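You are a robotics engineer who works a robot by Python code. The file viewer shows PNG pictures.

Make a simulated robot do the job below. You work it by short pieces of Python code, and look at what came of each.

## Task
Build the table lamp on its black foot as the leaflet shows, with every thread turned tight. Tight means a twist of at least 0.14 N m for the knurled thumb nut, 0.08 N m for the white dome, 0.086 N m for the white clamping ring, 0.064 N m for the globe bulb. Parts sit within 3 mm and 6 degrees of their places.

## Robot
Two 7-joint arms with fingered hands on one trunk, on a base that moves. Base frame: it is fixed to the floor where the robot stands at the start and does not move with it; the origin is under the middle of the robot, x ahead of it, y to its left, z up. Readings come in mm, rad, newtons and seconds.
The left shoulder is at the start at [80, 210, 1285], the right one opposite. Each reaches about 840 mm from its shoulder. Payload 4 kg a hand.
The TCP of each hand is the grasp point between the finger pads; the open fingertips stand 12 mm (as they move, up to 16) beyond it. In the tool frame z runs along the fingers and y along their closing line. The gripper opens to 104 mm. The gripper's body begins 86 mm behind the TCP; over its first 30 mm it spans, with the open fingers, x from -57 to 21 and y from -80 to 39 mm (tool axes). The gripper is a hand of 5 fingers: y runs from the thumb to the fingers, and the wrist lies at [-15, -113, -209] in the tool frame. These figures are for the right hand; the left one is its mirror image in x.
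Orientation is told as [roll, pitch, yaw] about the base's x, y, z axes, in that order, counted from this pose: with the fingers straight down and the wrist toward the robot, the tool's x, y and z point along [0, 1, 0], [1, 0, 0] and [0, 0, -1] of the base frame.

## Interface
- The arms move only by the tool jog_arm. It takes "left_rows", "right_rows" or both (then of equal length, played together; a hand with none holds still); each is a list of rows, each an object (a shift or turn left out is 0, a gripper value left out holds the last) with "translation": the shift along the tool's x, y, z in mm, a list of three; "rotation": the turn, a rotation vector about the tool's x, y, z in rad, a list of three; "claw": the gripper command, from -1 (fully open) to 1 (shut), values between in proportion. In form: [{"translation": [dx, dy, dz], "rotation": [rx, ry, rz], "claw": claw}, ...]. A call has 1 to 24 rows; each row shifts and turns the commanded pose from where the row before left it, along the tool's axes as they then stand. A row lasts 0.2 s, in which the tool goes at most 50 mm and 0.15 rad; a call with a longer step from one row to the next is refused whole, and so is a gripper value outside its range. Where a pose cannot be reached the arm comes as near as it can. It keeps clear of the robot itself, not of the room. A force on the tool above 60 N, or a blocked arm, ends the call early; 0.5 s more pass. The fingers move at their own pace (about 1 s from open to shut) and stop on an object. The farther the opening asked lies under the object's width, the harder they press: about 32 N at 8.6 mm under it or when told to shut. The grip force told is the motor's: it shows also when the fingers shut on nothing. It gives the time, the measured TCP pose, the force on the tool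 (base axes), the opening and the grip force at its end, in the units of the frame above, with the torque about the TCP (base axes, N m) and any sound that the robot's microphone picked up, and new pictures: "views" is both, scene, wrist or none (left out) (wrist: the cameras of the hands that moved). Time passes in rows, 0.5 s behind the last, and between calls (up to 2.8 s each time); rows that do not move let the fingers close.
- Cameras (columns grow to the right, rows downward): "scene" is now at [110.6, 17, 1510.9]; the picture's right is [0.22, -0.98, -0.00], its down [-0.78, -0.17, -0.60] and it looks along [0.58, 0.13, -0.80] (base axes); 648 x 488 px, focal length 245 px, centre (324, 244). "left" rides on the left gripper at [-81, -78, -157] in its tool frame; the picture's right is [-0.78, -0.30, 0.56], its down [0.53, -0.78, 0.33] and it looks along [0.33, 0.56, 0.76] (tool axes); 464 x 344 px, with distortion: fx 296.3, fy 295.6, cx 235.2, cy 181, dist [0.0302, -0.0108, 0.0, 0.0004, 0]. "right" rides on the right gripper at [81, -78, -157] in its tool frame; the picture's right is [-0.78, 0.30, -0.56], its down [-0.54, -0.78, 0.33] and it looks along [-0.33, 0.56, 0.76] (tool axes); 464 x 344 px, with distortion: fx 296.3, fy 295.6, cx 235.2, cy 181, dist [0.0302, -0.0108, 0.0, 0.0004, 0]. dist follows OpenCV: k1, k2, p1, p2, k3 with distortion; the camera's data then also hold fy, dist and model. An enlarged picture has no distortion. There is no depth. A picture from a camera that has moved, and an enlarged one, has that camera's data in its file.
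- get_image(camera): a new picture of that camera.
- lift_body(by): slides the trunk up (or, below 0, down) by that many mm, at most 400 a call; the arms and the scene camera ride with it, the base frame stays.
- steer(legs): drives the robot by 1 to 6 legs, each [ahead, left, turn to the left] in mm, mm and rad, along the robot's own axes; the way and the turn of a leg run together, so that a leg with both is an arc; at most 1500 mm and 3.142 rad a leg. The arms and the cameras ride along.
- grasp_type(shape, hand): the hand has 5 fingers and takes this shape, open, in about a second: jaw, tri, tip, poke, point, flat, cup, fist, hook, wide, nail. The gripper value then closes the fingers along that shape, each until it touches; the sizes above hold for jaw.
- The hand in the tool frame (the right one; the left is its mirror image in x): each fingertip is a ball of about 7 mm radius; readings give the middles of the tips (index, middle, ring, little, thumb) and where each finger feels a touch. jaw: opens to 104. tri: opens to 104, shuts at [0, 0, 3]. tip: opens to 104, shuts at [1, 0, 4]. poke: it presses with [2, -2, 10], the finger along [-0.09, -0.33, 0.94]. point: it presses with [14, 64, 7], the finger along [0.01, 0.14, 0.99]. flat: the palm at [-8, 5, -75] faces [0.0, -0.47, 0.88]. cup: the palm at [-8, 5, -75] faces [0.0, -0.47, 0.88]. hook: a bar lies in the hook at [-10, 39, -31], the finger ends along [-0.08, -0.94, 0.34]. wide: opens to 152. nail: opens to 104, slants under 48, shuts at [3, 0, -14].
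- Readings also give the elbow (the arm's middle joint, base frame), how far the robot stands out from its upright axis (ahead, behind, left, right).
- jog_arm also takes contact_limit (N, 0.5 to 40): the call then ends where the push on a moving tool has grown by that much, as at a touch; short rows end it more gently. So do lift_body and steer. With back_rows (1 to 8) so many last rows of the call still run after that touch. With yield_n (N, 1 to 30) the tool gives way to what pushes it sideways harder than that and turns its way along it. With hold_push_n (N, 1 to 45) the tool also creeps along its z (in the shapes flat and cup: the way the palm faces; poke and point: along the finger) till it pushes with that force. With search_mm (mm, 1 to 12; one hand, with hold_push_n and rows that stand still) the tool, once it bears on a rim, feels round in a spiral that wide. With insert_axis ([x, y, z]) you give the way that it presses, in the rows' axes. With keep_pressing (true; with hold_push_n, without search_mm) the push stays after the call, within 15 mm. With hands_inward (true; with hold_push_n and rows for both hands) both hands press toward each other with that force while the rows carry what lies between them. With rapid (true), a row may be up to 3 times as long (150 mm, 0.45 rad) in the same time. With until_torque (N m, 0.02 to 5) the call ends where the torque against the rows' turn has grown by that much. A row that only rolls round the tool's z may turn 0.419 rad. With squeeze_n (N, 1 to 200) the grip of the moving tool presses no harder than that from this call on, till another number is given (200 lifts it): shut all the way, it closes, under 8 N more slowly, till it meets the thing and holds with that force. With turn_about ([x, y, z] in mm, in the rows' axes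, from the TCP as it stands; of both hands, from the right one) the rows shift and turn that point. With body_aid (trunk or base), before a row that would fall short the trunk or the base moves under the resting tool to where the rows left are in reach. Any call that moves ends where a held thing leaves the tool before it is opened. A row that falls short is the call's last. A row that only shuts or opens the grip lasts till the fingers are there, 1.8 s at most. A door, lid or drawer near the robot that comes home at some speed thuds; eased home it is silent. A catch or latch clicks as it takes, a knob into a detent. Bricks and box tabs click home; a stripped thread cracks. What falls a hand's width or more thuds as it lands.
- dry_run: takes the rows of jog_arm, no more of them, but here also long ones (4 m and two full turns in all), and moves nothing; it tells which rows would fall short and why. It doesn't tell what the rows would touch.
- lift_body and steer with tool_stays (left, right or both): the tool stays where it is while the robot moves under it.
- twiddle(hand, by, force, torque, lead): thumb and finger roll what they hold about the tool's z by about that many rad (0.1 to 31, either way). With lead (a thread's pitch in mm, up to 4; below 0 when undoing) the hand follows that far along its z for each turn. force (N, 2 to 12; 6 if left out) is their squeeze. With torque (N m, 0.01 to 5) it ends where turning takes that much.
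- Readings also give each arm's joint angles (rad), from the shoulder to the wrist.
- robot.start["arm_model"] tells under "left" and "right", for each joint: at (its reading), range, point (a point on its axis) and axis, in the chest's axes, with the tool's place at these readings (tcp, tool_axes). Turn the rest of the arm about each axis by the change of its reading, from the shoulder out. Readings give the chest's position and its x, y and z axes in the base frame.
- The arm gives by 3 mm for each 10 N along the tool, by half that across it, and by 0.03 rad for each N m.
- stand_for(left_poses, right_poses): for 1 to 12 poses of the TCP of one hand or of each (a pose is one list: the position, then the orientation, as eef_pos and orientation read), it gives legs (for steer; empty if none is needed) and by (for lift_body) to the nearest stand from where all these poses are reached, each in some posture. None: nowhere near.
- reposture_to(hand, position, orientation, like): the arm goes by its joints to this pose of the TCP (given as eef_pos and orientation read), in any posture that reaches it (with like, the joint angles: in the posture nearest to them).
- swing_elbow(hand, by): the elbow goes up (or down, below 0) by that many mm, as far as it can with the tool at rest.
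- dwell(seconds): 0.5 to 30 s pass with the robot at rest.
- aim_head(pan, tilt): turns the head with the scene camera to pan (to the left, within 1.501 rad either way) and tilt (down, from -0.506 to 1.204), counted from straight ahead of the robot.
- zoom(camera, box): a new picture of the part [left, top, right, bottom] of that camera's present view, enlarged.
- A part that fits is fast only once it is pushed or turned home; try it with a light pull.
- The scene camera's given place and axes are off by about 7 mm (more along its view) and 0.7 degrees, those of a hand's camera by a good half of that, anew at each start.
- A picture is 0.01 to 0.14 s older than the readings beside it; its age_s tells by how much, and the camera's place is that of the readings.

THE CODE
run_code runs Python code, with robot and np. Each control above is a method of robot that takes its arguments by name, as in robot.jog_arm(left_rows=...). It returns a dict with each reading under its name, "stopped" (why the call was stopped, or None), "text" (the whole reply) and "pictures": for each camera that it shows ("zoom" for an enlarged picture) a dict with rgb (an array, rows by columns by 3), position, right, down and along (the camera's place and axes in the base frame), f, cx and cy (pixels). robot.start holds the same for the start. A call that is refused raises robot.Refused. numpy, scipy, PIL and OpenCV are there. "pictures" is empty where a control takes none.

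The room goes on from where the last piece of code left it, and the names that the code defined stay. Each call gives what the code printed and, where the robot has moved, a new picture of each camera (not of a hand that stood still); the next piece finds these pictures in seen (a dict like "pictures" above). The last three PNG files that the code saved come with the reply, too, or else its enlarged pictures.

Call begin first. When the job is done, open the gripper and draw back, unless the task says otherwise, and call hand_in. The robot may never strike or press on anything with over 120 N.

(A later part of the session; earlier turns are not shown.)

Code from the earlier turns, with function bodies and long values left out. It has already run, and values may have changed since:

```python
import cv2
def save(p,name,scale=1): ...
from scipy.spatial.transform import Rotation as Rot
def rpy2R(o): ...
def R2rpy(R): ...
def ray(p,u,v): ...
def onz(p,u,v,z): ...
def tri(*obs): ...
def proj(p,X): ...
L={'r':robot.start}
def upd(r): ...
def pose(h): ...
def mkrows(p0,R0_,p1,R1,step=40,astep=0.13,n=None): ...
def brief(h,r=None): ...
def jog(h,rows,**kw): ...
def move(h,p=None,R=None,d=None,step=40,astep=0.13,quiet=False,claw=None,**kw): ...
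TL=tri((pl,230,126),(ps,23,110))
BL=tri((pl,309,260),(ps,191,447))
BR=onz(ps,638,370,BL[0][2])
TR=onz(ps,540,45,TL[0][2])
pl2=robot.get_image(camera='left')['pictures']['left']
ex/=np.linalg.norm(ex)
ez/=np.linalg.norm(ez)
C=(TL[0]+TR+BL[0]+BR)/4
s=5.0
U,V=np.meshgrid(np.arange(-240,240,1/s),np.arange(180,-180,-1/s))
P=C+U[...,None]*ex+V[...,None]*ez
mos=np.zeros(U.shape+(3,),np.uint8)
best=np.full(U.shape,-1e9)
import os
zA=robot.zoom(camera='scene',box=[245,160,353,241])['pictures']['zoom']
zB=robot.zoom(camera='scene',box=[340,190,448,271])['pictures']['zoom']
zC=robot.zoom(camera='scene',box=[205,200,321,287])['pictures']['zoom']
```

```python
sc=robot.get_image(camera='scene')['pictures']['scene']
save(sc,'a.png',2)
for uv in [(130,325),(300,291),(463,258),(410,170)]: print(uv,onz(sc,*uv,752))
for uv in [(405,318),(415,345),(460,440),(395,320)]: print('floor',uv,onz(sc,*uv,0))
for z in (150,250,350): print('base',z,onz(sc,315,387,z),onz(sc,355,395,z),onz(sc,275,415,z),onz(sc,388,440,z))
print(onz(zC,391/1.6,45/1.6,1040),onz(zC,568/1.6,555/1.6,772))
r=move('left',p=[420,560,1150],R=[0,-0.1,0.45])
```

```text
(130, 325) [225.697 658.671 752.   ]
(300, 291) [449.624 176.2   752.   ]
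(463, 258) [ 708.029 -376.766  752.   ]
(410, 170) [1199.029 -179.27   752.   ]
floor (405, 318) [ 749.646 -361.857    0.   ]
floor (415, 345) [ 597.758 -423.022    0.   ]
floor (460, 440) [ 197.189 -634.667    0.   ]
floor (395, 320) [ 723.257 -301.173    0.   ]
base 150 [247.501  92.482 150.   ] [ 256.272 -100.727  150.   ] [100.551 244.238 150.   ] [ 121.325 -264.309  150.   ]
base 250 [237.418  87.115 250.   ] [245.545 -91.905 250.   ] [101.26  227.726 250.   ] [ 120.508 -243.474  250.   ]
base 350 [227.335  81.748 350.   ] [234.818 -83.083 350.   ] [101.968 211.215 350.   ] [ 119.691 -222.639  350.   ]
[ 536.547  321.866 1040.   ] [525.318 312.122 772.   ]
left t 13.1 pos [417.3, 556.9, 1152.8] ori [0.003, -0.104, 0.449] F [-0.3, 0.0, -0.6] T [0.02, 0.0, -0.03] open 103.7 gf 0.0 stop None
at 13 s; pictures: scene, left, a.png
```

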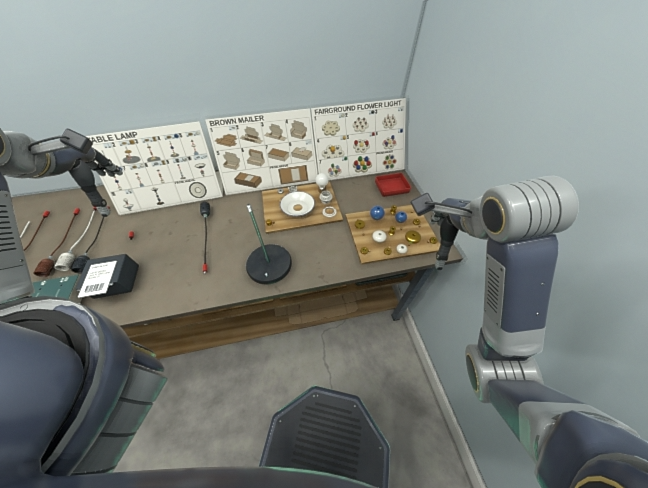

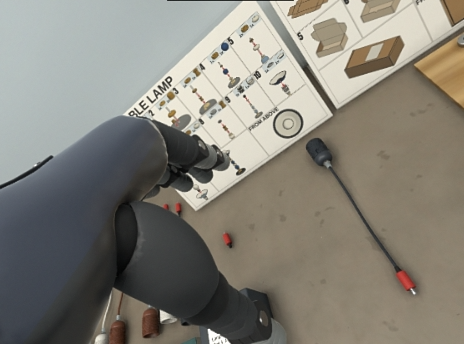

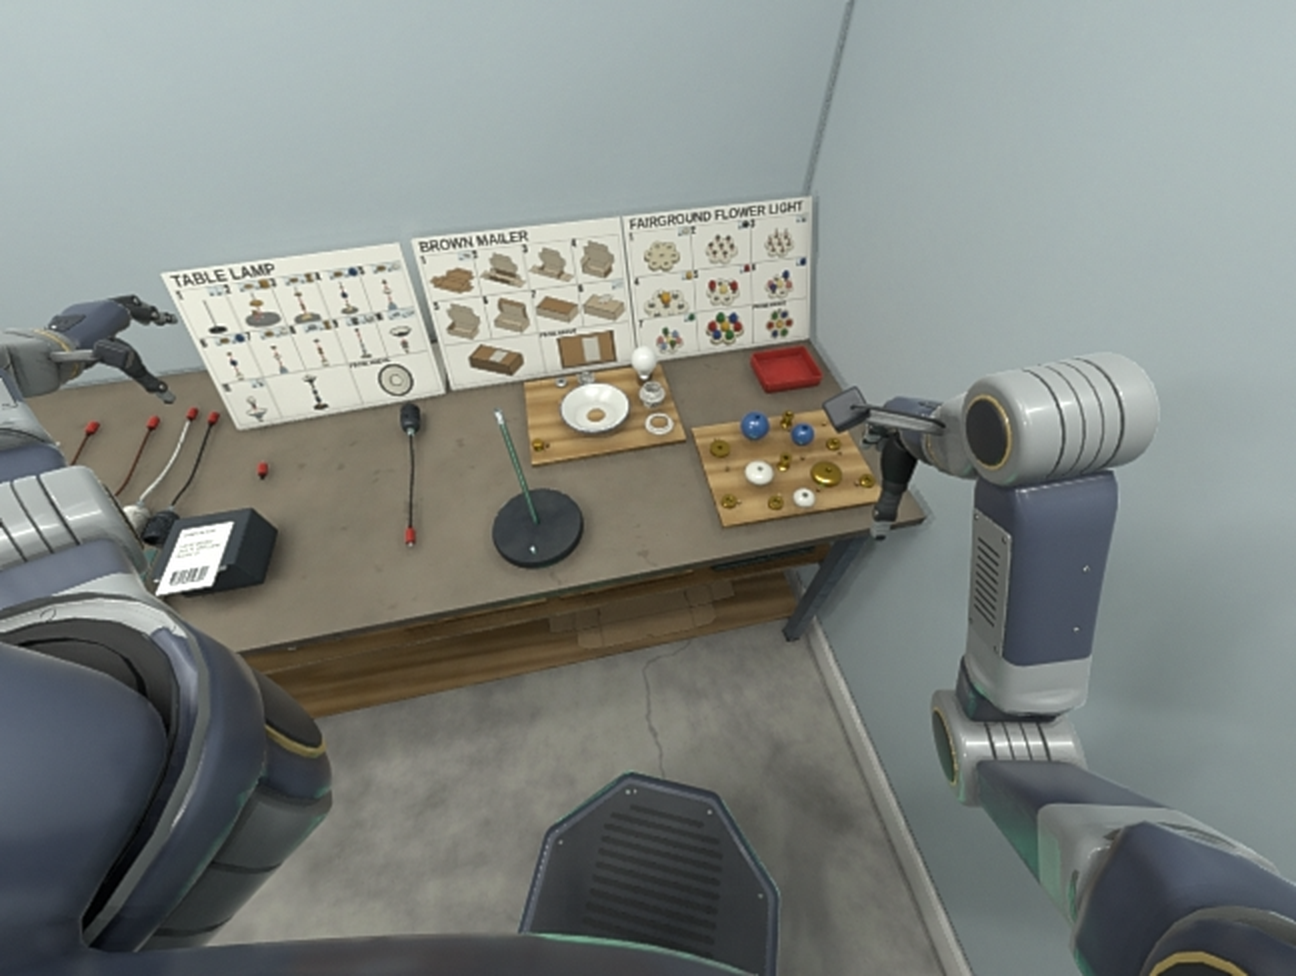

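```python
r=upd(robot.steer(legs=[[0,0,0.436],[120,-100,0]]))
print(r['text'])
r=upd(robot.aim_head(pan=0.0,tilt=0.85))
```

```text
time: 16.3
left_eef_pos: [300.6, 637.6, 1153.2]
left_orientation: [0.003, -0.104, 0.866]
left_ft_force: [0.5, 0.5, -0.1]
left_ft_torque: [-0.03, -0.02, -0.02]
left_opening: 103.7
left_gripper_force: 0.0
left_shape: jaw
left_fingertips: [[-6.0, 57.4, 3.4], [11.5, 59.4, 4.1], [28.3, 59.9, 0.1], [42.9, 56.8, -19.7], [-0.1, -58.8, 1.9]]
left_joint angles: [1.497, 1.084, -0.733, 1.676, 0.871, -1.604, 0.108]
left_elbow: [34.1, 422.5, 1130.4]
right_eef_pos: [638.3, 14.0, 1094.1]
right_orientation: [-0.002, 0.004, 0.421]
right_ft_force: [-0.2, -0.6, 0.5]
right_ft_torque: [-0.01, 0.01, 0.01]
right_opening: 103.7
right_gripper_force: 0.0
right_shape: jaw
right_fingertips: [[5.5, 58.2, 3.2], [-10.5, 58.8, 3.8], [-28.3, 59.5, -0.6], [-42.6, 57.3, -18.9], [0.1, -59.0, 2.2]]
right_joint angles: [0.236, 0.672, -0.469, 2.046, 0.159, -2.012, 0.354]
right_elbow: [479.3, -175.8, 1040.3]
trunk travel left (down, up): [-660.0, 180.0]
robot x, y, heading: [150.7, -42.6, 0.427]
stands out: [546.0, 270.0, 630.0, 317.0]
chest position: [149.8, -39.3, 1284.9]
chest axes: [[0.9125, 0.4091, -0.0025], [-0.4091, 0.9125, -0.0007], [0.0019, 0.0017, 1.0]]
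head pan, tilt: [0.216, 0.93]
at 17 s; pictures: scene, right, left
```

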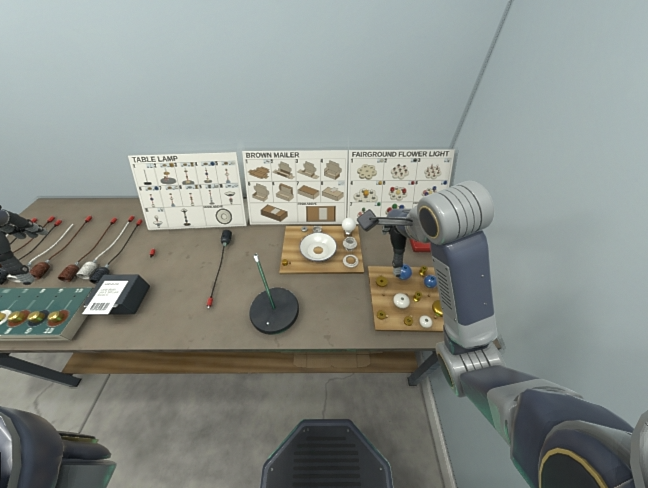

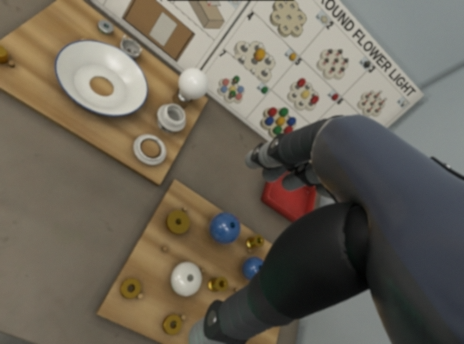

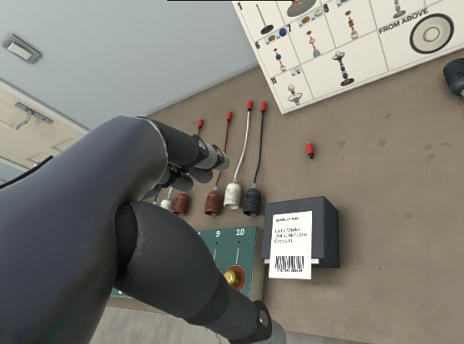

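```python
BY=0.43
B=Rot.from_euler('z',BY).as_matrix()
def Rz(a): return Rot.from_euler('z',a).as_matrix()
def pose(h,r=None):
    r=r or L['r']; return B.T@np.array(r[h+'_eef_pos'],float), B.T@rpy2R(r[h+'_orientation'])
def force(h,r=None):
    r=r or L['r']; return B.T@np.array(r[h+'_ft_force'],float), B.T@np.array(r[h+'_ft_torque'],float)
def tobase(p,R):
    if np.shape(R)==(3,): R=rpy2R(R)
    return (B@np.array(p,float)).tolist(), R2rpy(B@R).tolist()
def brief(h,r=None):
    r=r or L['r']; p,R=pose(h,r); F,T=force(h,r)
    print(h[0],'t',r['time'],'p',p.round(1),'o',R2rpy(R).round(3),'F',F.round(1),'T',T.round(2),'open',r[h+'_opening'],'gf',r[h+'_gripper_force'],'stop',r['stopped'])
def bp(p,cam=None):
    q=dict(p)
    for k in ('position','right','down','along'): q[k]=B.T@np.array(p[k],float)
    q['cam']=cam
    if cam in ('left','right'): q['tool']=pose(cam)
    return q
def img(cam): return bp(robot.get_image(camera=cam)['pictures'][cam],cam)
def zoom(cam,box): return bp(robot.zoom(camera=cam,box=[float(b) for b in box])['pictures']['zoom'],cam)
def extra(r):
    std=('time','left_','right_','trunk travel','robot x','stands out','chest','head pan','left joints allow','right joints allow')
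    for l in r['text'].split('\n'):
        if not l.startswith(std) or 'touch' in l: print('  >>',l)
for sh in ('tri','nail','tip'):
    r=upd(robot.grasp_type(shape=sh,hand='right')); print(sh,r['right_fingertips'],r['right_opening'])
    for c in (0,0.5,0.9):
        r=jog('right',[{'claw':c}]); print('   ',c,r['right_opening'],r['right_fingertips'])
    if sh=='nail': save(img('right'),'a.png',2)
    r=jog('right',[{'claw':0.5}]) 
extra(r)
brief('right');brief('left')
z=robot.get_image(camera='scene'); print(z.keys())
```

```text
tri [[8.7, 58.3, 3.8], [-8.7, 59.1, 3.5], [-24.5, -7.0, -51.9], [-36.2, -8.8, -54.7], [0.1, -59.0, 2.2]] 102.1
    0 51.2 [[9.6, 32.7, 3.6], [-9.1, 33.1, 3.7], [-26.1, -7.2, -54.5], [-36.3, -7.9, -61.9], [-0.4, -33.5, 3.2]]
    0.5 22.5 [[9.5, 20.0, 3.6], [-8.7, 19.7, 4.4], [-26.1, -7.2, -54.5], [-35.7, -8.0, -61.5], [0.2, -19.8, 2.9]]
    0.9 3.6 [[8.9, 8.9, 3.7], [-9.4, 9.6, 3.6], [-25.1, -7.0, -56.4], [-35.8, -7.7, -61.0], [-0.5, -9.1, 3.4]]
nail [[2.5, 56.4, 2.8], [-9.2, -4.4, -43.5], [-25.1, -7.0, -56.4], [-35.8, -7.7, -61.0], [-0.3, -59.0, 1.7]] 102.0
    0 51.3 [[-0.3, 33.5, -11.4], [-8.7, -4.7, -47.2], [-24.3, -6.8, -55.4], [-36.6, -8.0, -61.7], [-0.5, -32.7, -12.4]]
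    0.5 25.9 [[1.8, 19.7, -13.3], [-8.7, -4.7, -47.2], [-24.3, -6.8, -55.4], [-35.7, -8.1, -61.9], [1.5, -20.8, -15.3]]
    0.9 5.8 [[3.9, 10.1, -13.7], [-8.7, -4.7, -47.2], [-25.0, -6.3, -56.1], [-35.7, -8.1, -61.9], [2.2, -11.2, -16.7]]
tip [[0.6, 57.6, 2.6], [-8.7, -4.7, -47.2], [-25.1, -7.1, -55.0], [-35.7, -8.1, -61.9], [1.7, -58.2, 1.8]] 98.0
    0 49.6 [[-0.5, 32.4, 3.5], [-8.7, -4.7, -47.2], [-25.1, -7.1, -55.0], [-35.7, -8.1, -61.9], [0.3, -33.7, 3.1]]
    0.5 25.2 [[-0.1, 19.3, 2.7], [-8.7, -4.7, -47.2], [-25.2, -6.7, -56.1], [-37.5, -7.5, -62.4], [0.4, -20.4, 3.4]]
    0.9 4.7 [[0.5, 7.9, 4.0], [-8.7, -4.6, -47.4], [-25.2, -6.7, -56.1], [-35.5, -7.1, -61.9], [0.8, -8.7, 2.4]]
r t 36.5 p [ 584.4 -253.4 1093. ] o [-0.002  0.002 -0.007] F [-0.4  0.6  0.8] T [-0.    0.02  0.03] open 26.4 gf 0.0 stop None
l t 36.5 p [ 539.2  456.  1152. ] o [ 0.003 -0.104  0.436] F [-0.7 -0.   0. ] T [-0.   -0.03 -0.04] open 103.7 gf 0.1 stop None
dict_keys(['stopped', 'text', 'taken', 'pictures'])
at 37 s; pictures: scene, right, a.png
```

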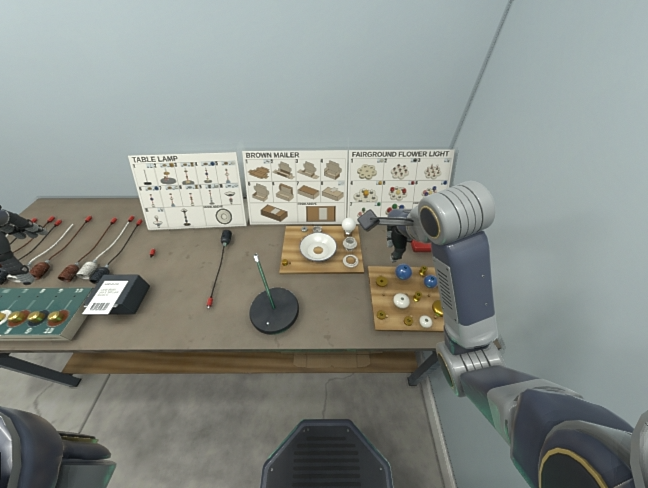

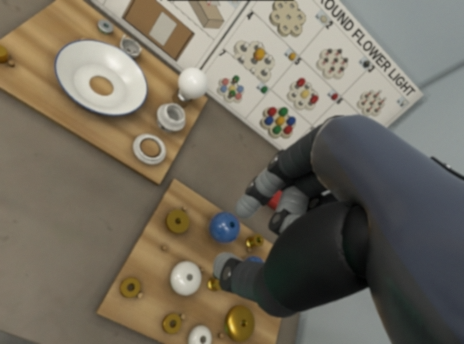

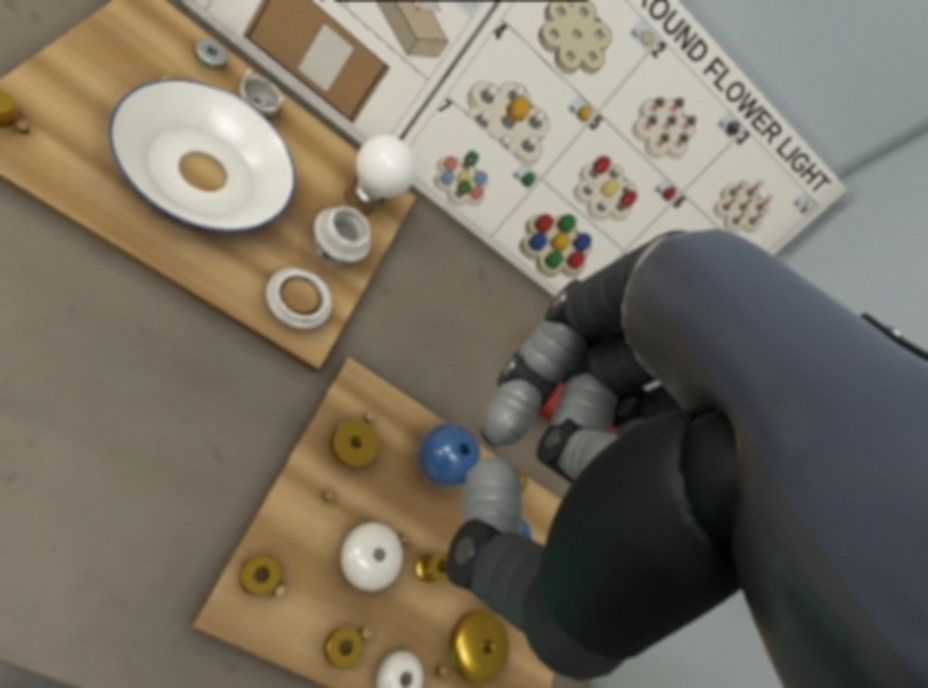

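```python
import time
def view(cam,X,size,ref=None):
    ref=ref or img(cam)
    q=dict(ref); q['dist']=None
    u,v=proj(ref,X); dist=(np.array(X)-ref['position'])@ref['along']
    H,W=ref['rgb'].shape[:2]
    w=min(W,size*ref['f']/dist); h=w*H/W
    x0=min(max(0,u-w/2),W-w); y0=min(max(0,v-h/2),H-h)
    return zoom(cam,[x0,y0,x0+w,y0+h])
r=move('right',p=[560,-150,1060],R=[0.7,0,0])
print(r['right_joint angles'],B.T@r['right_elbow'])
t=time.time()
z=view('scene',pose('right')[0]+[0,-50,50],330); print(time.time()-t)
save(z,'a.png',1.5)
```

```text
r t 38.1 p [ 561.5 -149.  1060.7] o [ 0.697  0.003 -0.001] F [ 0.2 -0.1  0.5] T [-0.03 -0.02 -0.02] open 26.6 gf 0.1 stop None
[0.176, 0.237, -0.265, 2.108, 0.529, -1.515, 0.55] [ 248.234 -323.754  990.4  ]
1.447594404220581
at 38 s; pictures: scene, right, a.png
```

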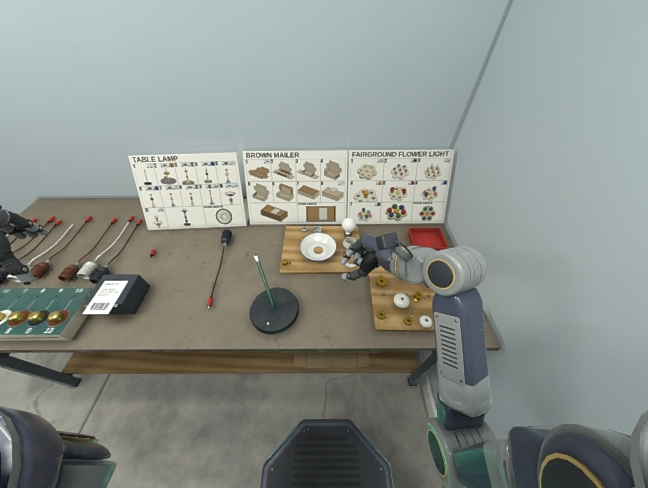

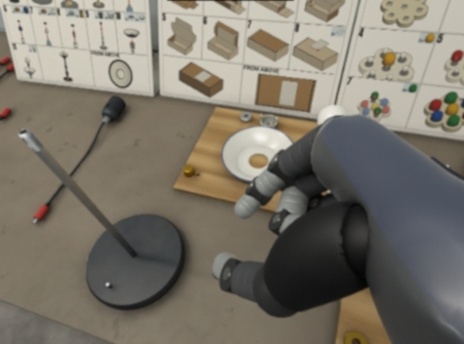

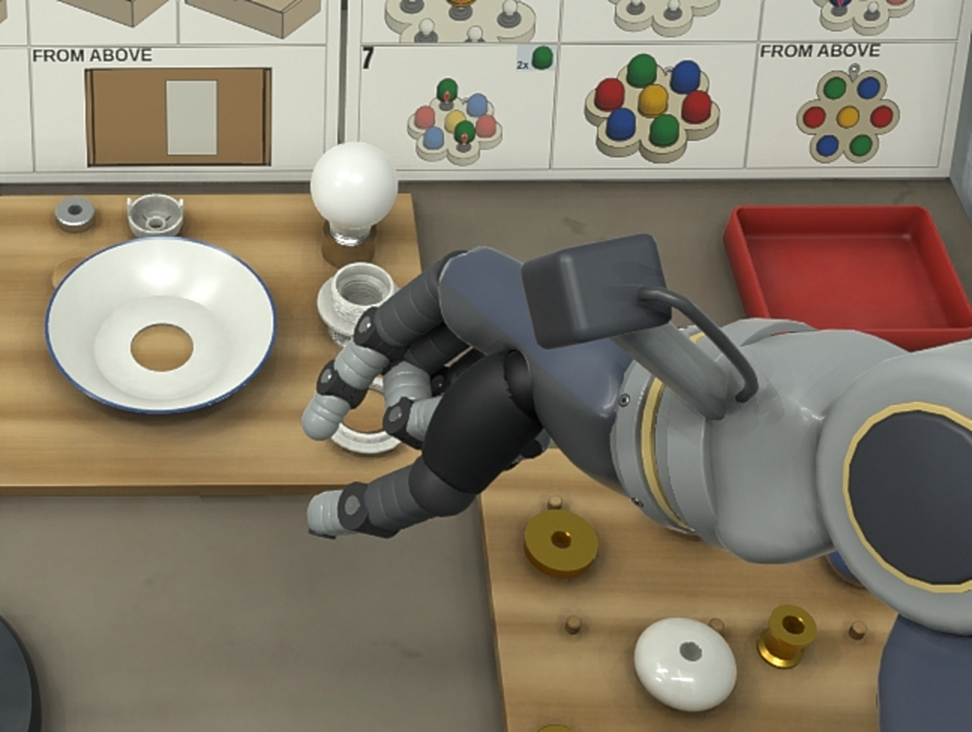

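```python
def grab(cam,pts,size=200):
    ref=img(cam); out=[]
    for X in pts:
        u,v=proj(ref,X); H,W=ref['rgb'].shape[:2]
        if 10<u<W-10 and 10<v<H-10: out.append(view(cam,X,size,ref))
    return ref,out
CAL=[]
r=move('right',p=[500,-100,1100],R=[0.5,0,0])
zs1=view('scene',[637,-385,775],380); zs2=view('scene',[835,-102,780],380); zs3=view('scene',[608,62,900],450)
save(zs1,'a.png',1.5)
r=move('right',p=[640,-380,930],R=[0.3,0,-0.3])
print(r['right_joint angles'],B.T@r['right_elbow'])
```

```text
r t 39.2 p [ 499.  -101.7 1100.7] o [ 0.507 -0.002 -0.007] F [-0.4 -0.9  0.7] T [ 0.01 -0.   -0.01] open 26.6 gf 0.0 stop None
r t 41.6 p [ 641.7 -377.   927.5] o [ 0.3   -0.006 -0.29 ] F [ 0.1 -0.2 -0.4] T [-0.02 -0.01  0.  ] open 26.6 gf 0.1 stop None
[0.463, 0.279, -0.168, 1.688, 0.297, -1.297, 0.117] [ 249.314 -339.871  990.8  ]
at 42 s; pictures: scene, right, a.png
```

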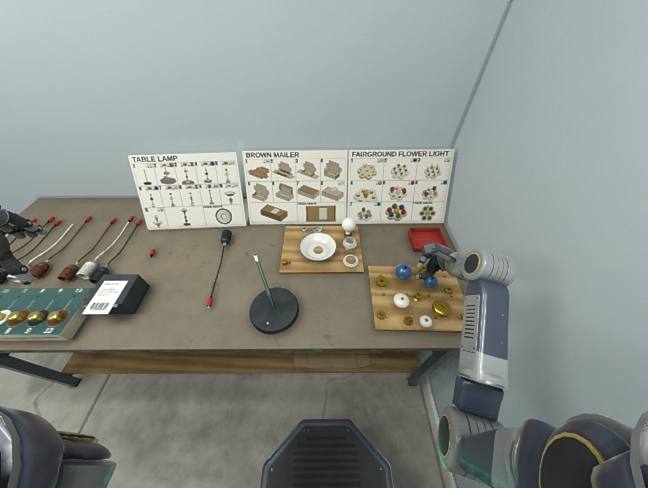

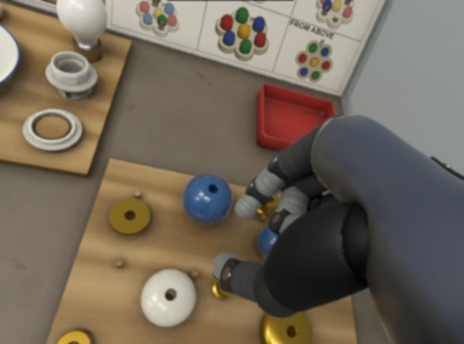

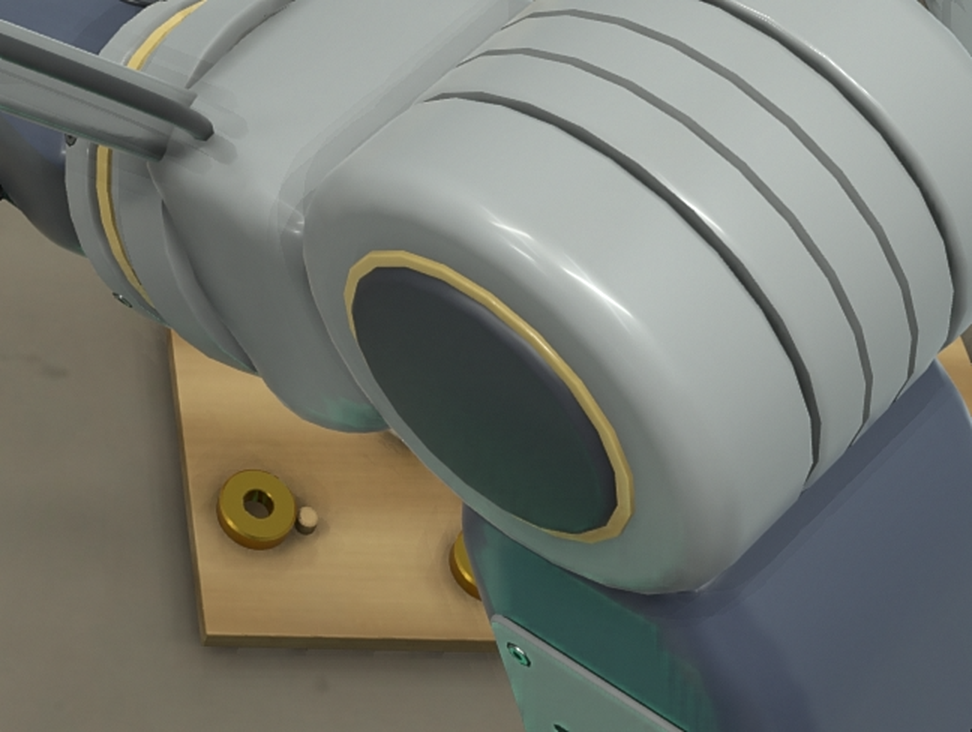

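```python
ref=img('right')
zs1=view('scene',[637,-385,775],380)
X1=onz(ref,170,295,800);X2=onz(ref,130,215,778);print(X1,X2)
a=view('right',X1,110,ref); b=view('right',X2,110,ref)
save(a,'a.png',1.6);save(b,'b.png',1.6);save(zs1,'c.png',1.6)
```

```text
[ 624.628 -355.123  800.   ] [ 707.708 -303.124  778.   ]
at 42 s; pictures: a.png, b.png, c.png
```

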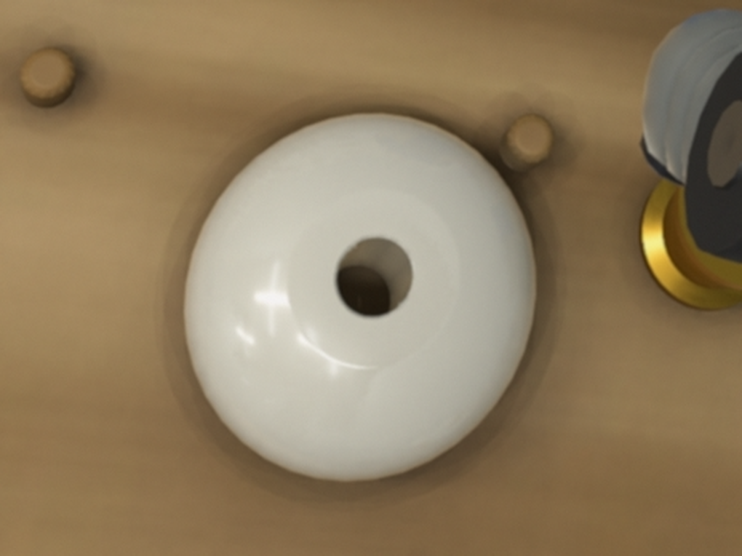

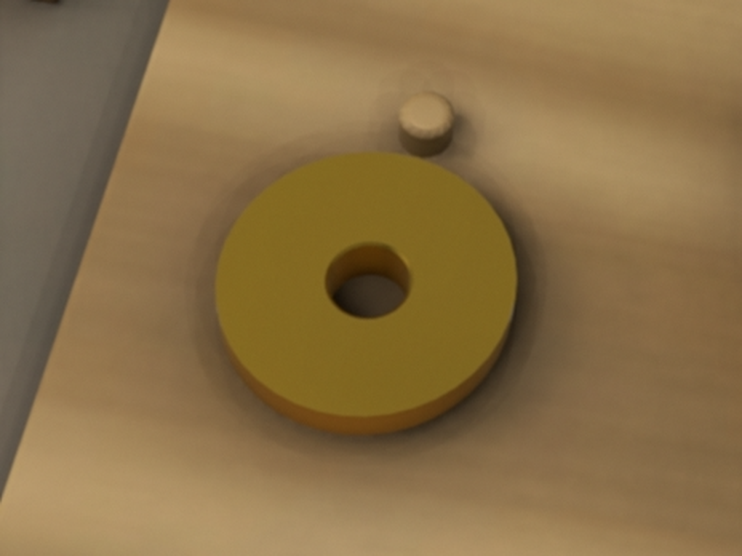

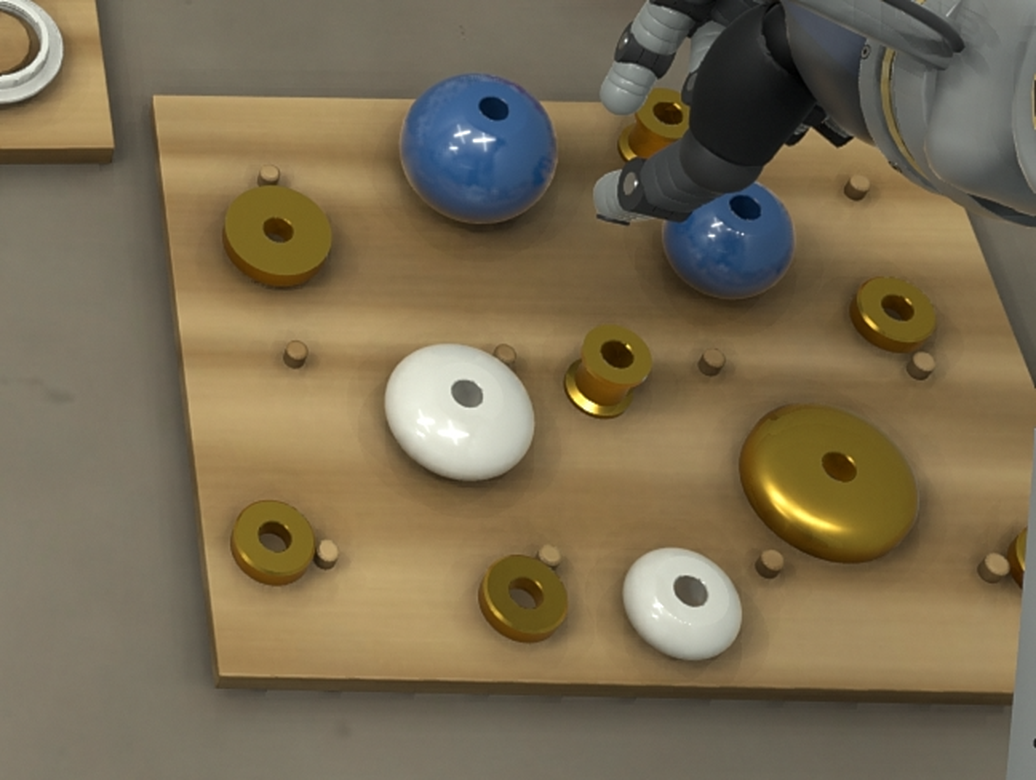

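```python
from scipy import ndimage as ndi
from scipy.optimize import least_squares
def rect(p,X,half,res=0.1,Rm=np.eye(3)):
    n=int(round(half/res)); g=np.arange(-n,n+1)*res
    A,Bv=np.meshgrid(g,g)   # col -> -y, row -> -x
    P=np.array(X,float)+(-Bv)[...,None]*Rm[:,0]+(-A)[...,None]*Rm[:,1]
    uv=proj(p,P).astype(np.float32)
    return cv2.remap(p['rgb'],uv[...,0],uv[...,1],cv2.INTER_LINEAR),n
def fitcircle(p,X,r0,search=6,rtol=0.12,res=None,Rm=np.eye(3),arc=None):
    res=res or max(0.08,r0/80)
    im,n=rect(p,X,r0*(1+rtol)+search+2,res,Rm)
    lab=cv2.cvtColor(im,cv2.COLOR_RGB2LAB).astype(np.float32)
    lab=cv2.GaussianBlur(lab,(0,0),1.5)
    gx=cv2.Sobel(lab,cv2.CV_32F,1,0)/8; gy=cv2.Sobel(lab,cv2.CV_32F,0,1)/8
    mag=np.sqrt((gx**2+gy**2).sum(2))+1e-6
    w=np.tanh(mag/2.0)/mag**2
    c2=((gx**2-gy**2).sum(2))*w; s2=(2*gx*gy).sum(2)*w
    th=np.linspace(0,2*np.pi,180,endpoint=False) if arc is None else np.linspace(arc[0],arc[1],180)
    best=(-9,)
    yy,xx=np.mgrid[-n:n+1,-n:n+1]; mask=np.hypot(xx,yy)*res<=search
    for r in np.arange(r0*(1-rtol),r0*(1+rtol)+1e-6,res*1.5):
        m=int(r/res)+2; K1=np.zeros((2*m+1,2*m+1),np.float32);K2=K1.copy()
        ix=np.round(m+r/res*np.cos(th)).astype(int); iy=np.round(m+r/res*np.sin(th)).astype(int)
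        np.add.at(K1,(iy,ix),np.cos(2*th)/180);np.add.at(K2,(iy,ix),np.sin(2*th)/180)
        s=cv2.filter2D(c2,-1,K1)+cv2.filter2D(s2,-1,K2); s[~mask]=-9
        i=np.unravel_index(s.argmax(),s.shape)
        if s[i]>best[0]: best=(s[i],i[1],i[0],r/res)
    sc,cx,cy,r=best
    for it in range(2):
        t=np.arange(-4,4.01,0.25); xs=cx+(r+t[None])*np.cos(th)[:,None]; ys=cy+(r+t[None])*np.sin(th)[:,None]
        G=sum((ndi.map_coordinates(gx[...,k],[ys,xs],order=1)*np.cos(th)[:,None]+ndi.map_coordinates(gy[...,k],[ys,xs],order=1)*np.sin(th)[:,None])**2 for k in range(3))**.5
        j=G.argmax(1); ok=(j>0)&(j<len(t)-1); wt=np.tanh(G.max(1)/2)[ok]
        if ok.sum()<20: break
        px=xs[np.arange(180),j][ok];py=ys[np.arange(180),j][ok]
        f=least_squares(lambda q:wt*(np.hypot(px-q[0],py-q[1])-q[2]),[cx,cy,r],loss='soft_l1',f_scale=0.7); cx,cy,r=f.x
    Xc=np.array(X,float)-(cy-n)*res*Rm[:,0]-(cx-n)*res*Rm[:,1]
    vis=im.copy()
    for a in th[::6]: cv2.circle(vis,(int(round(cx+r*np.cos(a))),int(round(cy+r*np.sin(a)))),1,(255,0,0),-1)
    return dict(X=Xc,r=r*res,score=float(sc),uv=proj(p,Xc),vis=vis,p=p)
def sheet(ims,name,size=200,cols=7,labels=None):
    rows=(len(ims)+cols-1)//cols; S_=np.zeros((rows*size,min(cols,len(ims))*size,3),np.uint8)
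    for i,im in enumerate(ims):
        t=cv2.resize(im,(size,size),interpolation=cv2.INTER_AREA)
        if labels: cv2.putText(t,labels[i],(2,14),cv2.FONT_HERSHEY_SIMPLEX,0.45,(0,255,255),1)
        S_[i//cols*size:(i//cols+1)*size,i%cols*size:(i%cols+1)*size]=t
    save(S_,name)
FE={}
k=1.6
FE['bun']=tri((a,374/k,277/k),(zs1,467/k,393/k))[0]
FE['disc']=tri((b,368/k,280/k),(zs1,278/k,229/k))[0]
print(FE)
zB_=bp(zB)
for nm,uv1,uv2 in [('bun',(467,393),(385,426)),('disc',(278,229),(193,324)),('ball',(493,108),(370,179)),('egg',(745,207),(600,230)),('ring1',(274,535),(236,576)),('ring2',(525,593),(461,583)),('ring3',(897,307),(740,301)),('bun2',(690,591),(601,552)),('cap',(839,465),(710,435)),('spool1',(617,353),(509,372)),('spool2',(668,113),(520,168))]:
    X,e=tri((zs1,uv1[0]/k,uv1[1]/k),(zB_,uv2[0]/k,uv2[1]/k)); print(nm,X,e)
```

```text
{'bun': array([ 624.847, -356.987,  796.795]), 'disc': array([ 702.852, -304.52 ,  784.494])}
bun [ 622.904 -355.637  800.154] [1.3, 1.3]
disc [ 701.186 -304.089  784.986] [1.3, 1.3]
ball [ 728.372 -382.482  825.135] [1.2, 1.2]
egg [ 689.693 -468.758  816.035] [1.4, 1.4]
ring1 [ 577.917 -283.059  783.249] [1.3, 1.3]
ring2 [ 555.026 -363.852  786.379] [1.4, 1.4]
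ring3 [ 664.21  -527.329  787.261] [1.3, 1.3]
bun2 [ 550.15  -414.756  798.144] [1.4, 1.4]
cap [ 600.135 -484.352  788.675] [1.3, 1.3]
spool1 [ 638.072 -412.59   800.836] [1.3, 1.3]
spool2 [ 742.985 -459.586  800.945] [1.6, 1.6]
at 42 s; pictures: none, as the robot has not moved
```

```python
FE={'bun':[624,-356.5,798],'disc':[702,-304.3,784],'ball':[729,-383,824],'egg':[690,-469,815],'ring1':[579,-283.5,783],'ring2':[556,-364,784],'ring3':[665,-528,785],'bun2':[551,-415,797],'cap':[601,-485,788],'spool1':[639,-413,800],'spool2':[744,-460,800]}
FE={k:np.array(v,float) for k,v in FE.items()}
OBS=[]
def collect(cam,names,size=70,r0=5.7,search=7):
    ref=img(cam); H,W=ref['rgb'].shape[:2]; out=[]
    for nm in names:
        u,v=proj(ref,FE[nm])
        if not(15<u<W-15 and 15<v<H-15): continue
        if cam!='scene':
            uu=u if cam=='right' else W-u
            if uu>275 and v>125 or (uu>190 and v>300): continue
        z=view(cam,FE[nm],size,ref); f=fitcircle(z,FE[nm],r0,search=search); f['name']=nm; f['cam']=cam; f['t']=L['r']['time']
        out.append(f)
    return out
jog('right',[{'claw':-1}])
for p,o in [([640,-380,930],[0.3,0,-0.3]),([620,-360,890],[0.5,0,-0.8]),([690,-360,890],[0.5,0,-0.4]),([680,-400,890],[0,0,0.4]),([680,-380,900],[0,0,1.0])]:
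    r=move('right',p=p,R=o); r=upd(robot.dwell(seconds=0.5)); print(r['right_joint angles'],B.T@r['right_elbow'])
    OBS+=collect('right',FE.keys())
sheet([f['vis'] for f in OBS],'a.png',size=150,cols=9,labels=[f"{i} {f['name']} {f['r']:.1f} {f['score']:.2f}" for i,f in enumerate(OBS)])
```

```text
r t 47.8 p [ 638.8 -381.3  932.6] o [ 0.295  0.005 -0.301] F [0.6 0.1 0.5] T [ 0.01 -0.02  0.02] open 96.6 gf 0.1 stop None
[0.468, 0.284, -0.164, 1.7, 0.291, -1.323, 0.124] [ 252.79  -342.126  991.8  ]
r t 55.4 p [ 621.4 -360.9  891.9] o [ 0.501 -0.003 -0.8  ] F [-0.9  0.5  0.1] T [-0.01  0.02  0.02] open 96.7 gf 0.1 stop None
[0.36, -0.002, -0.18, 1.785, -0.038, -0.986, 0.787] [ 172.308 -306.756  983.3  ]
r t 62.2 p [ 689.  -361.3  887.5] o [ 0.505  0.005 -0.399] F [0.2 0.4 0.3] T [-0.01  0.   -0.03] open 96.7 gf 0.0 stop None
[0.429, 0.307, -0.152, 1.445, 0.419, -1.038, 0.22] [ 257.942 -340.968  989.4  ]
r t 67.4 p [ 680.3 -400.2  892.8] o [-0.002  0.     0.397] F [0.6 0.5 0.6] T [-0.03  0.   -0.02] open 96.7 gf 0.0 stop None
[0.581, 0.513, -0.335, 1.316, 0.559, -1.281, -0.661] [ 299.547 -387.223 1015.1  ]
r t 74.7 p [ 680.5 -379.   898.8] o [0.001 0.001 1.   ] F [0.1 0.5 0. ] T [-0.   -0.01 -0.03] open 96.7 gf 0.1 stop None
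[0.567, 0.714, -0.374, 1.045, 0.853, -1.503, -1.223] [ 344.452 -414.528 1044.3  ]
at 80 s; pictures: scene, right, a.png
```

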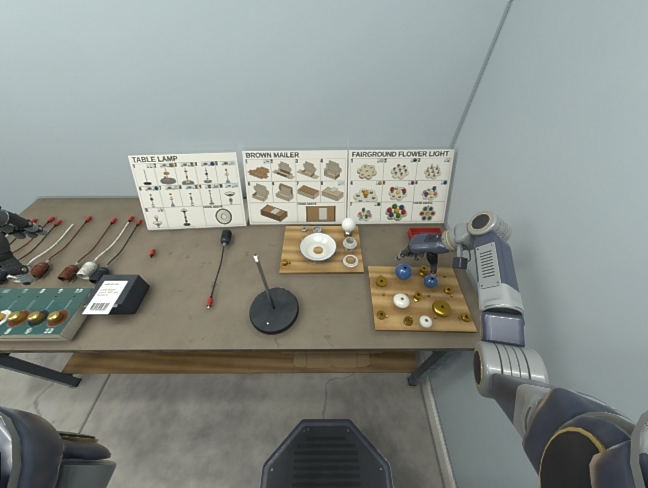

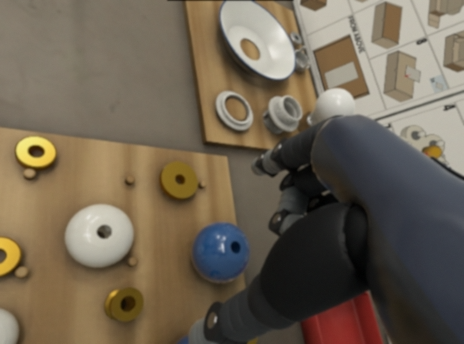

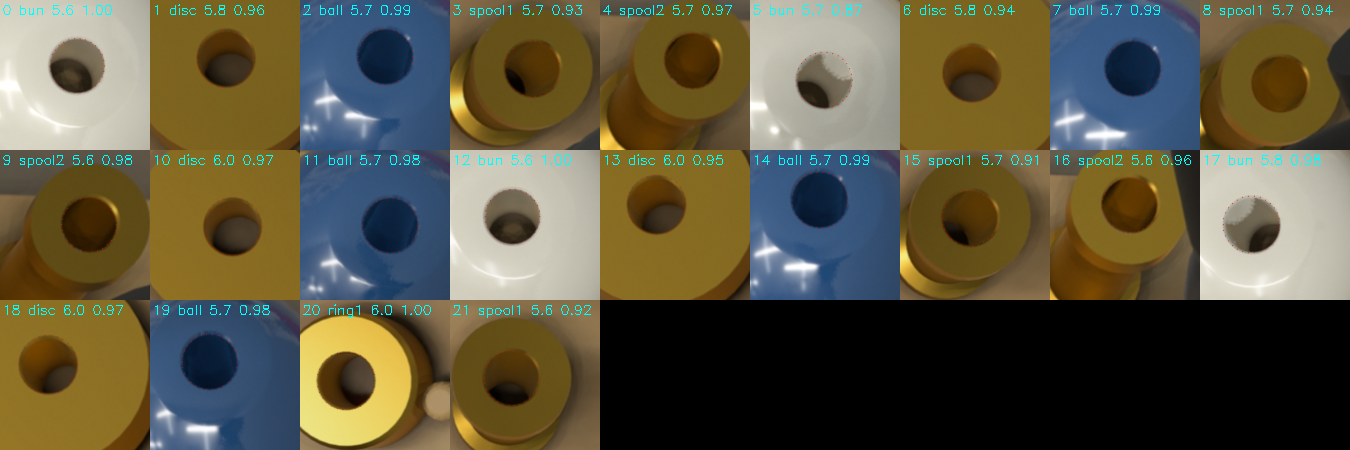

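```python
n0=len(OBS)
for p,o in [([620,-470,890],[0,0,0.5]),([580,-450,890],[0,0.3,0]),([570,-420,870],[0,-0.3,-0.4]),([560,-340,870],[0.5,0,0]),([560,-420,870],[0.5,0,-0.9]),([600,-520,880],[0.3,0,-0.9]),([690,-520,890],[0.1,0,-0.7]),([620,-450,1000],[0,0,-0.2])]:
    r=move('right',p=p,R=o); r=upd(robot.dwell(seconds=0.5)); print(r['right_joint angles'],B.T@r['right_elbow'])
    OBS+=collect('right',FE.keys())
sheet([f['vis'] for f in OBS[n0:]],'a.png',size=130,cols=10,labels=[f"{i+n0} {f['name']} {f['r']:.1f} {f['score']:.2f}" for i,f in enumerate(OBS[n0:])])
```

```text
r t 83.5 p [ 618.9 -473.4  888. ] o [-0.003 -0.008  0.504] F [-0.6  0.4  0.1] T [0.03 0.01 0.01] open 96.7 gf 0.0 stop None
[0.791, 0.471, -0.272, 1.347, 0.677, -1.447, -1.002] [ 271.602 -398.5   1007.9  ]
r t 95.2 p [ 581.9 -448.   891.8] o [-0.002  0.303 -0.   ] F [-0.5  1.1 -0.4] T [ 0.02  0.01 -0.01] open 96.7 gf 0.1 stop None
[0.66, 0.417, -0.325, 1.532, 0.244, -1.595, -0.3] [ 271.538 -380.648 1002.7  ]
r t 105.7 p [ 568.7 -418.7  869. ] o [ 0.004 -0.3   -0.4  ] F [-0.3  0.3  0.3] T [ 0.05 -0.03  0.02] open 96.7 gf 0.0 stop None
[0.668, -0.222, -0.332, 1.845, -0.119, -0.689, 0.065] [ 124.979 -264.587  998.4  ]
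r t 117.3 p [ 560.4 -341.3  869.9] o [ 0.494 -0.001  0.004] F [-0.4 -0.  -0.4] T [ 0.   -0.01 -0.03] open 96.7 gf 0.0 stop None
[0.672, 0.051, -0.168, 1.662, 0.71, -1.333, -0.386] [ 189.034 -311.786  987.1  ]
r t 124.0 p [ 559.2 -418.7  872.2] o [ 0.504  0.    -0.904] F [ 0.2  0.2 -0.1] T [0.03 0.02 0.01] open 96.7 gf 0.1 stop None
[0.771, -0.188, -0.302, 1.868, 0.087, -0.904, 0.543] [ 138.161 -262.711  992.8  ]
r t 135.6 p [ 599.6 -519.1  879. ] o [ 0.302  0.007 -0.9  ] F [-0.   0.2 -0.3] T [-0.01  0.02  0.  ] open 96.7 gf 0.0 stop None
[0.778, 0.182, -0.269, 1.627, 0.044, -1.101, 0.494] [ 213.939 -340.48   987.3  ]
r t 142.4 p [ 690.9 -521.4  887.2] o [ 0.098 -0.001 -0.699] F [0.4 0.8 0.1] T [ 0.01 -0.    0.01] open 96.7 gf 0.1 stop None
[0.623, 0.529, -0.349, 1.272, -0.009, -1.138, 0.464] [ 297.814 -395.559 1021.3  ]
r t 148.0 p [ 618.6 -450.   997.3] o [ 0.     0.004 -0.201] F [ 0.6 -0.2 -0.6] T [ 0.01 -0.02  0.02] open 96.7 gf 0.0 stop None
[0.735, 0.48, -0.426, 1.792, 0.248, -1.574, -0.009] [ 280.927 -399.036 1011.4  ]
at 157 s; pictures: scene, right, a.png
```

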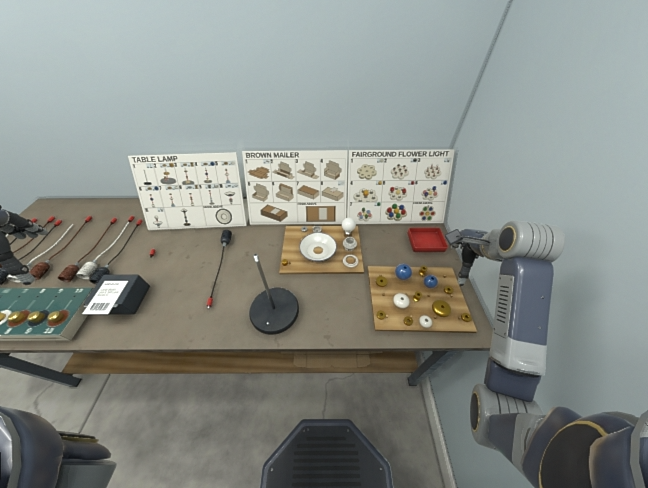

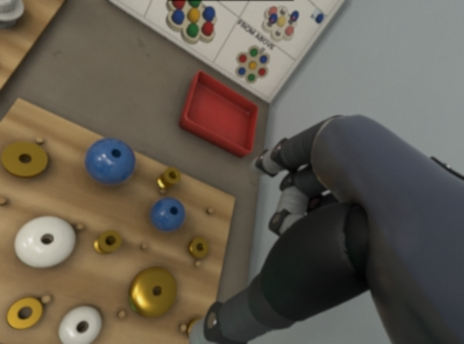

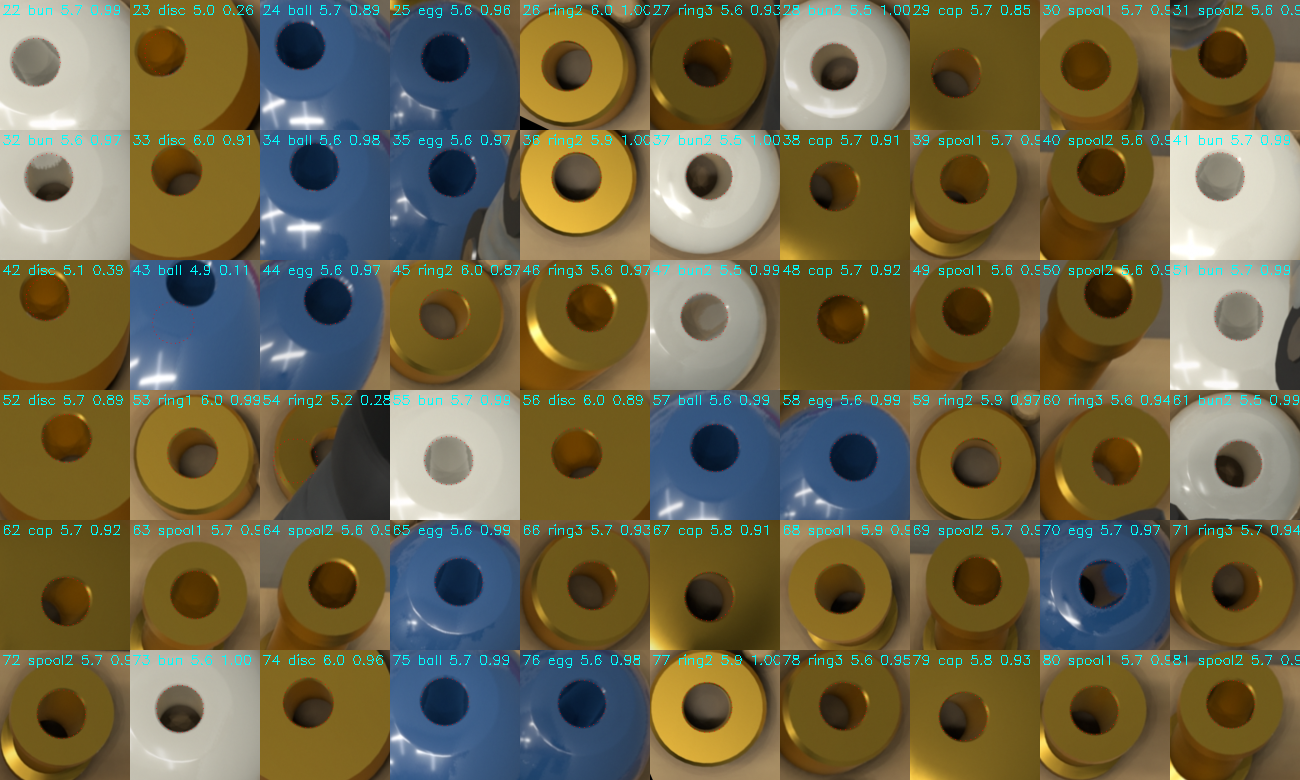

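```python
COR={'right':np.zeros(6),'left':np.zeros(6),'scene':np.zeros(6)}
def apply(p,c):
    q=dict(p); M=np.stack([p['right'],p['down'],p['along']],1)
    q['position']=p['position']+M@c[:3]; M=M@Rot.from_rotvec(c[3:]).as_matrix()
    q['right'],q['down'],q['along']=M.T; return q
def bundle(obs,fixed={},sp=0.5,sr=0.002):
    names=sorted({f['name'] for f in obs}-set(fixed)); cams=sorted({f['cam'] for f in obs}); views=sorted({(f['cam'],f['t']) for f in obs})
    nc=6*len(cams); nn=3*len(names)
    def unpack(x):
        return {c:x[6*i:6*i+6] for i,c in enumerate(cams)},{**fixed,**{n:x[nc+3*i:nc+3*i+3] for i,n in enumerate(names)}},{v:x[nc+nn+6*i:nc+nn+6*i+6] for i,v in enumerate(views)}
    def res(x):
        Cc,Xs,Vs=unpack(x); out=[]
        for f in obs:
            q=apply(f['p'],Cc[f['cam']]+Vs[(f['cam'],f['t'])]); X=Xs[f['name']]
            out+=list((proj(q,X)-f['uv'])/q['f']*((X-q['position'])@q['along'])/0.15)
        for v in views: out+=list(Vs[v][:3]/sp)+list(Vs[v][3:]/sr)
        for c in cams: out+=list(Cc[c][:3]/6)+list(Cc[c][3:]/0.015)
        return np.array(out)
    x0=np.concatenate([np.zeros(nc)]+[FE[n] for n in names]+[np.zeros(6*len(views))])
    s=least_squares(res,x0,x_scale='jac',loss='soft_l1',f_scale=3,max_nfev=40)
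    Cc,Xs,Vs=unpack(s.x); cov=np.linalg.inv(s.jac.T@s.jac); sd=np.sqrt(np.diag(cov))
    print('rms mm',np.sqrt(np.mean(s.fun[:2*len(obs)]**2))*0.15,'view rms',np.sqrt(np.mean(np.array(list(Vs.values()))**2,0)))
    for i,c in enumerate(cams): print(c,Cc[c][:3],Cc[c][3:]*1000,'sd',sd[6*i:6*i+3],sd[6*i+3:6*i+6]*1000)
    for i,n in enumerate(names): print(n,Xs[n].round(1),sd[nc+3*i:nc+3*i+3].round(2))
    return Cc,Xs,Vs
good=[f for f in OBS if f['score']>0.8]
Cc,Xs,Vs=bundle(good)
```

```text
rms mm 0.05555144477771734 view rms [0.374 0.506 0.509 0.001 0.001 0.001]
right [-3.48   2.546  7.747] [-4.928 -2.911  1.658] sd [0.555 0.502 0.881] [1.667 1.783 2.32 ]
ball [ 727.8 -381.3  821.8] [0.62 0.44 1.14]
bun [ 623.8 -353.8  795.3] [0.47 0.4  1.08]
bun2 [ 552.3 -414.1  789.2] [0.46 0.44 1.12]
cap [ 598.9 -481.1  784.1] [0.47 0.48 1.18]
disc [ 701.6 -302.4  781.6] [0.65 0.49 1.24]
egg [ 690.  -468.   809.6] [0.55 0.47 1.14]
ring1 [ 578.8 -280.7  779.3] [0.59 0.59 1.41]
ring2 [ 557.1 -362.6  779.6] [0.48 0.44 1.12]
ring3 [ 664.6 -526.7  779.4] [0.57 0.59 1.27]
spool1 [ 638.2 -410.7  795.3] [0.46 0.39 1.1 ]
spool2 [ 742.7 -458.7  795.7] [0.67 0.52 1.22]
at 157 s; pictures: none, as the robot has not moved
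```

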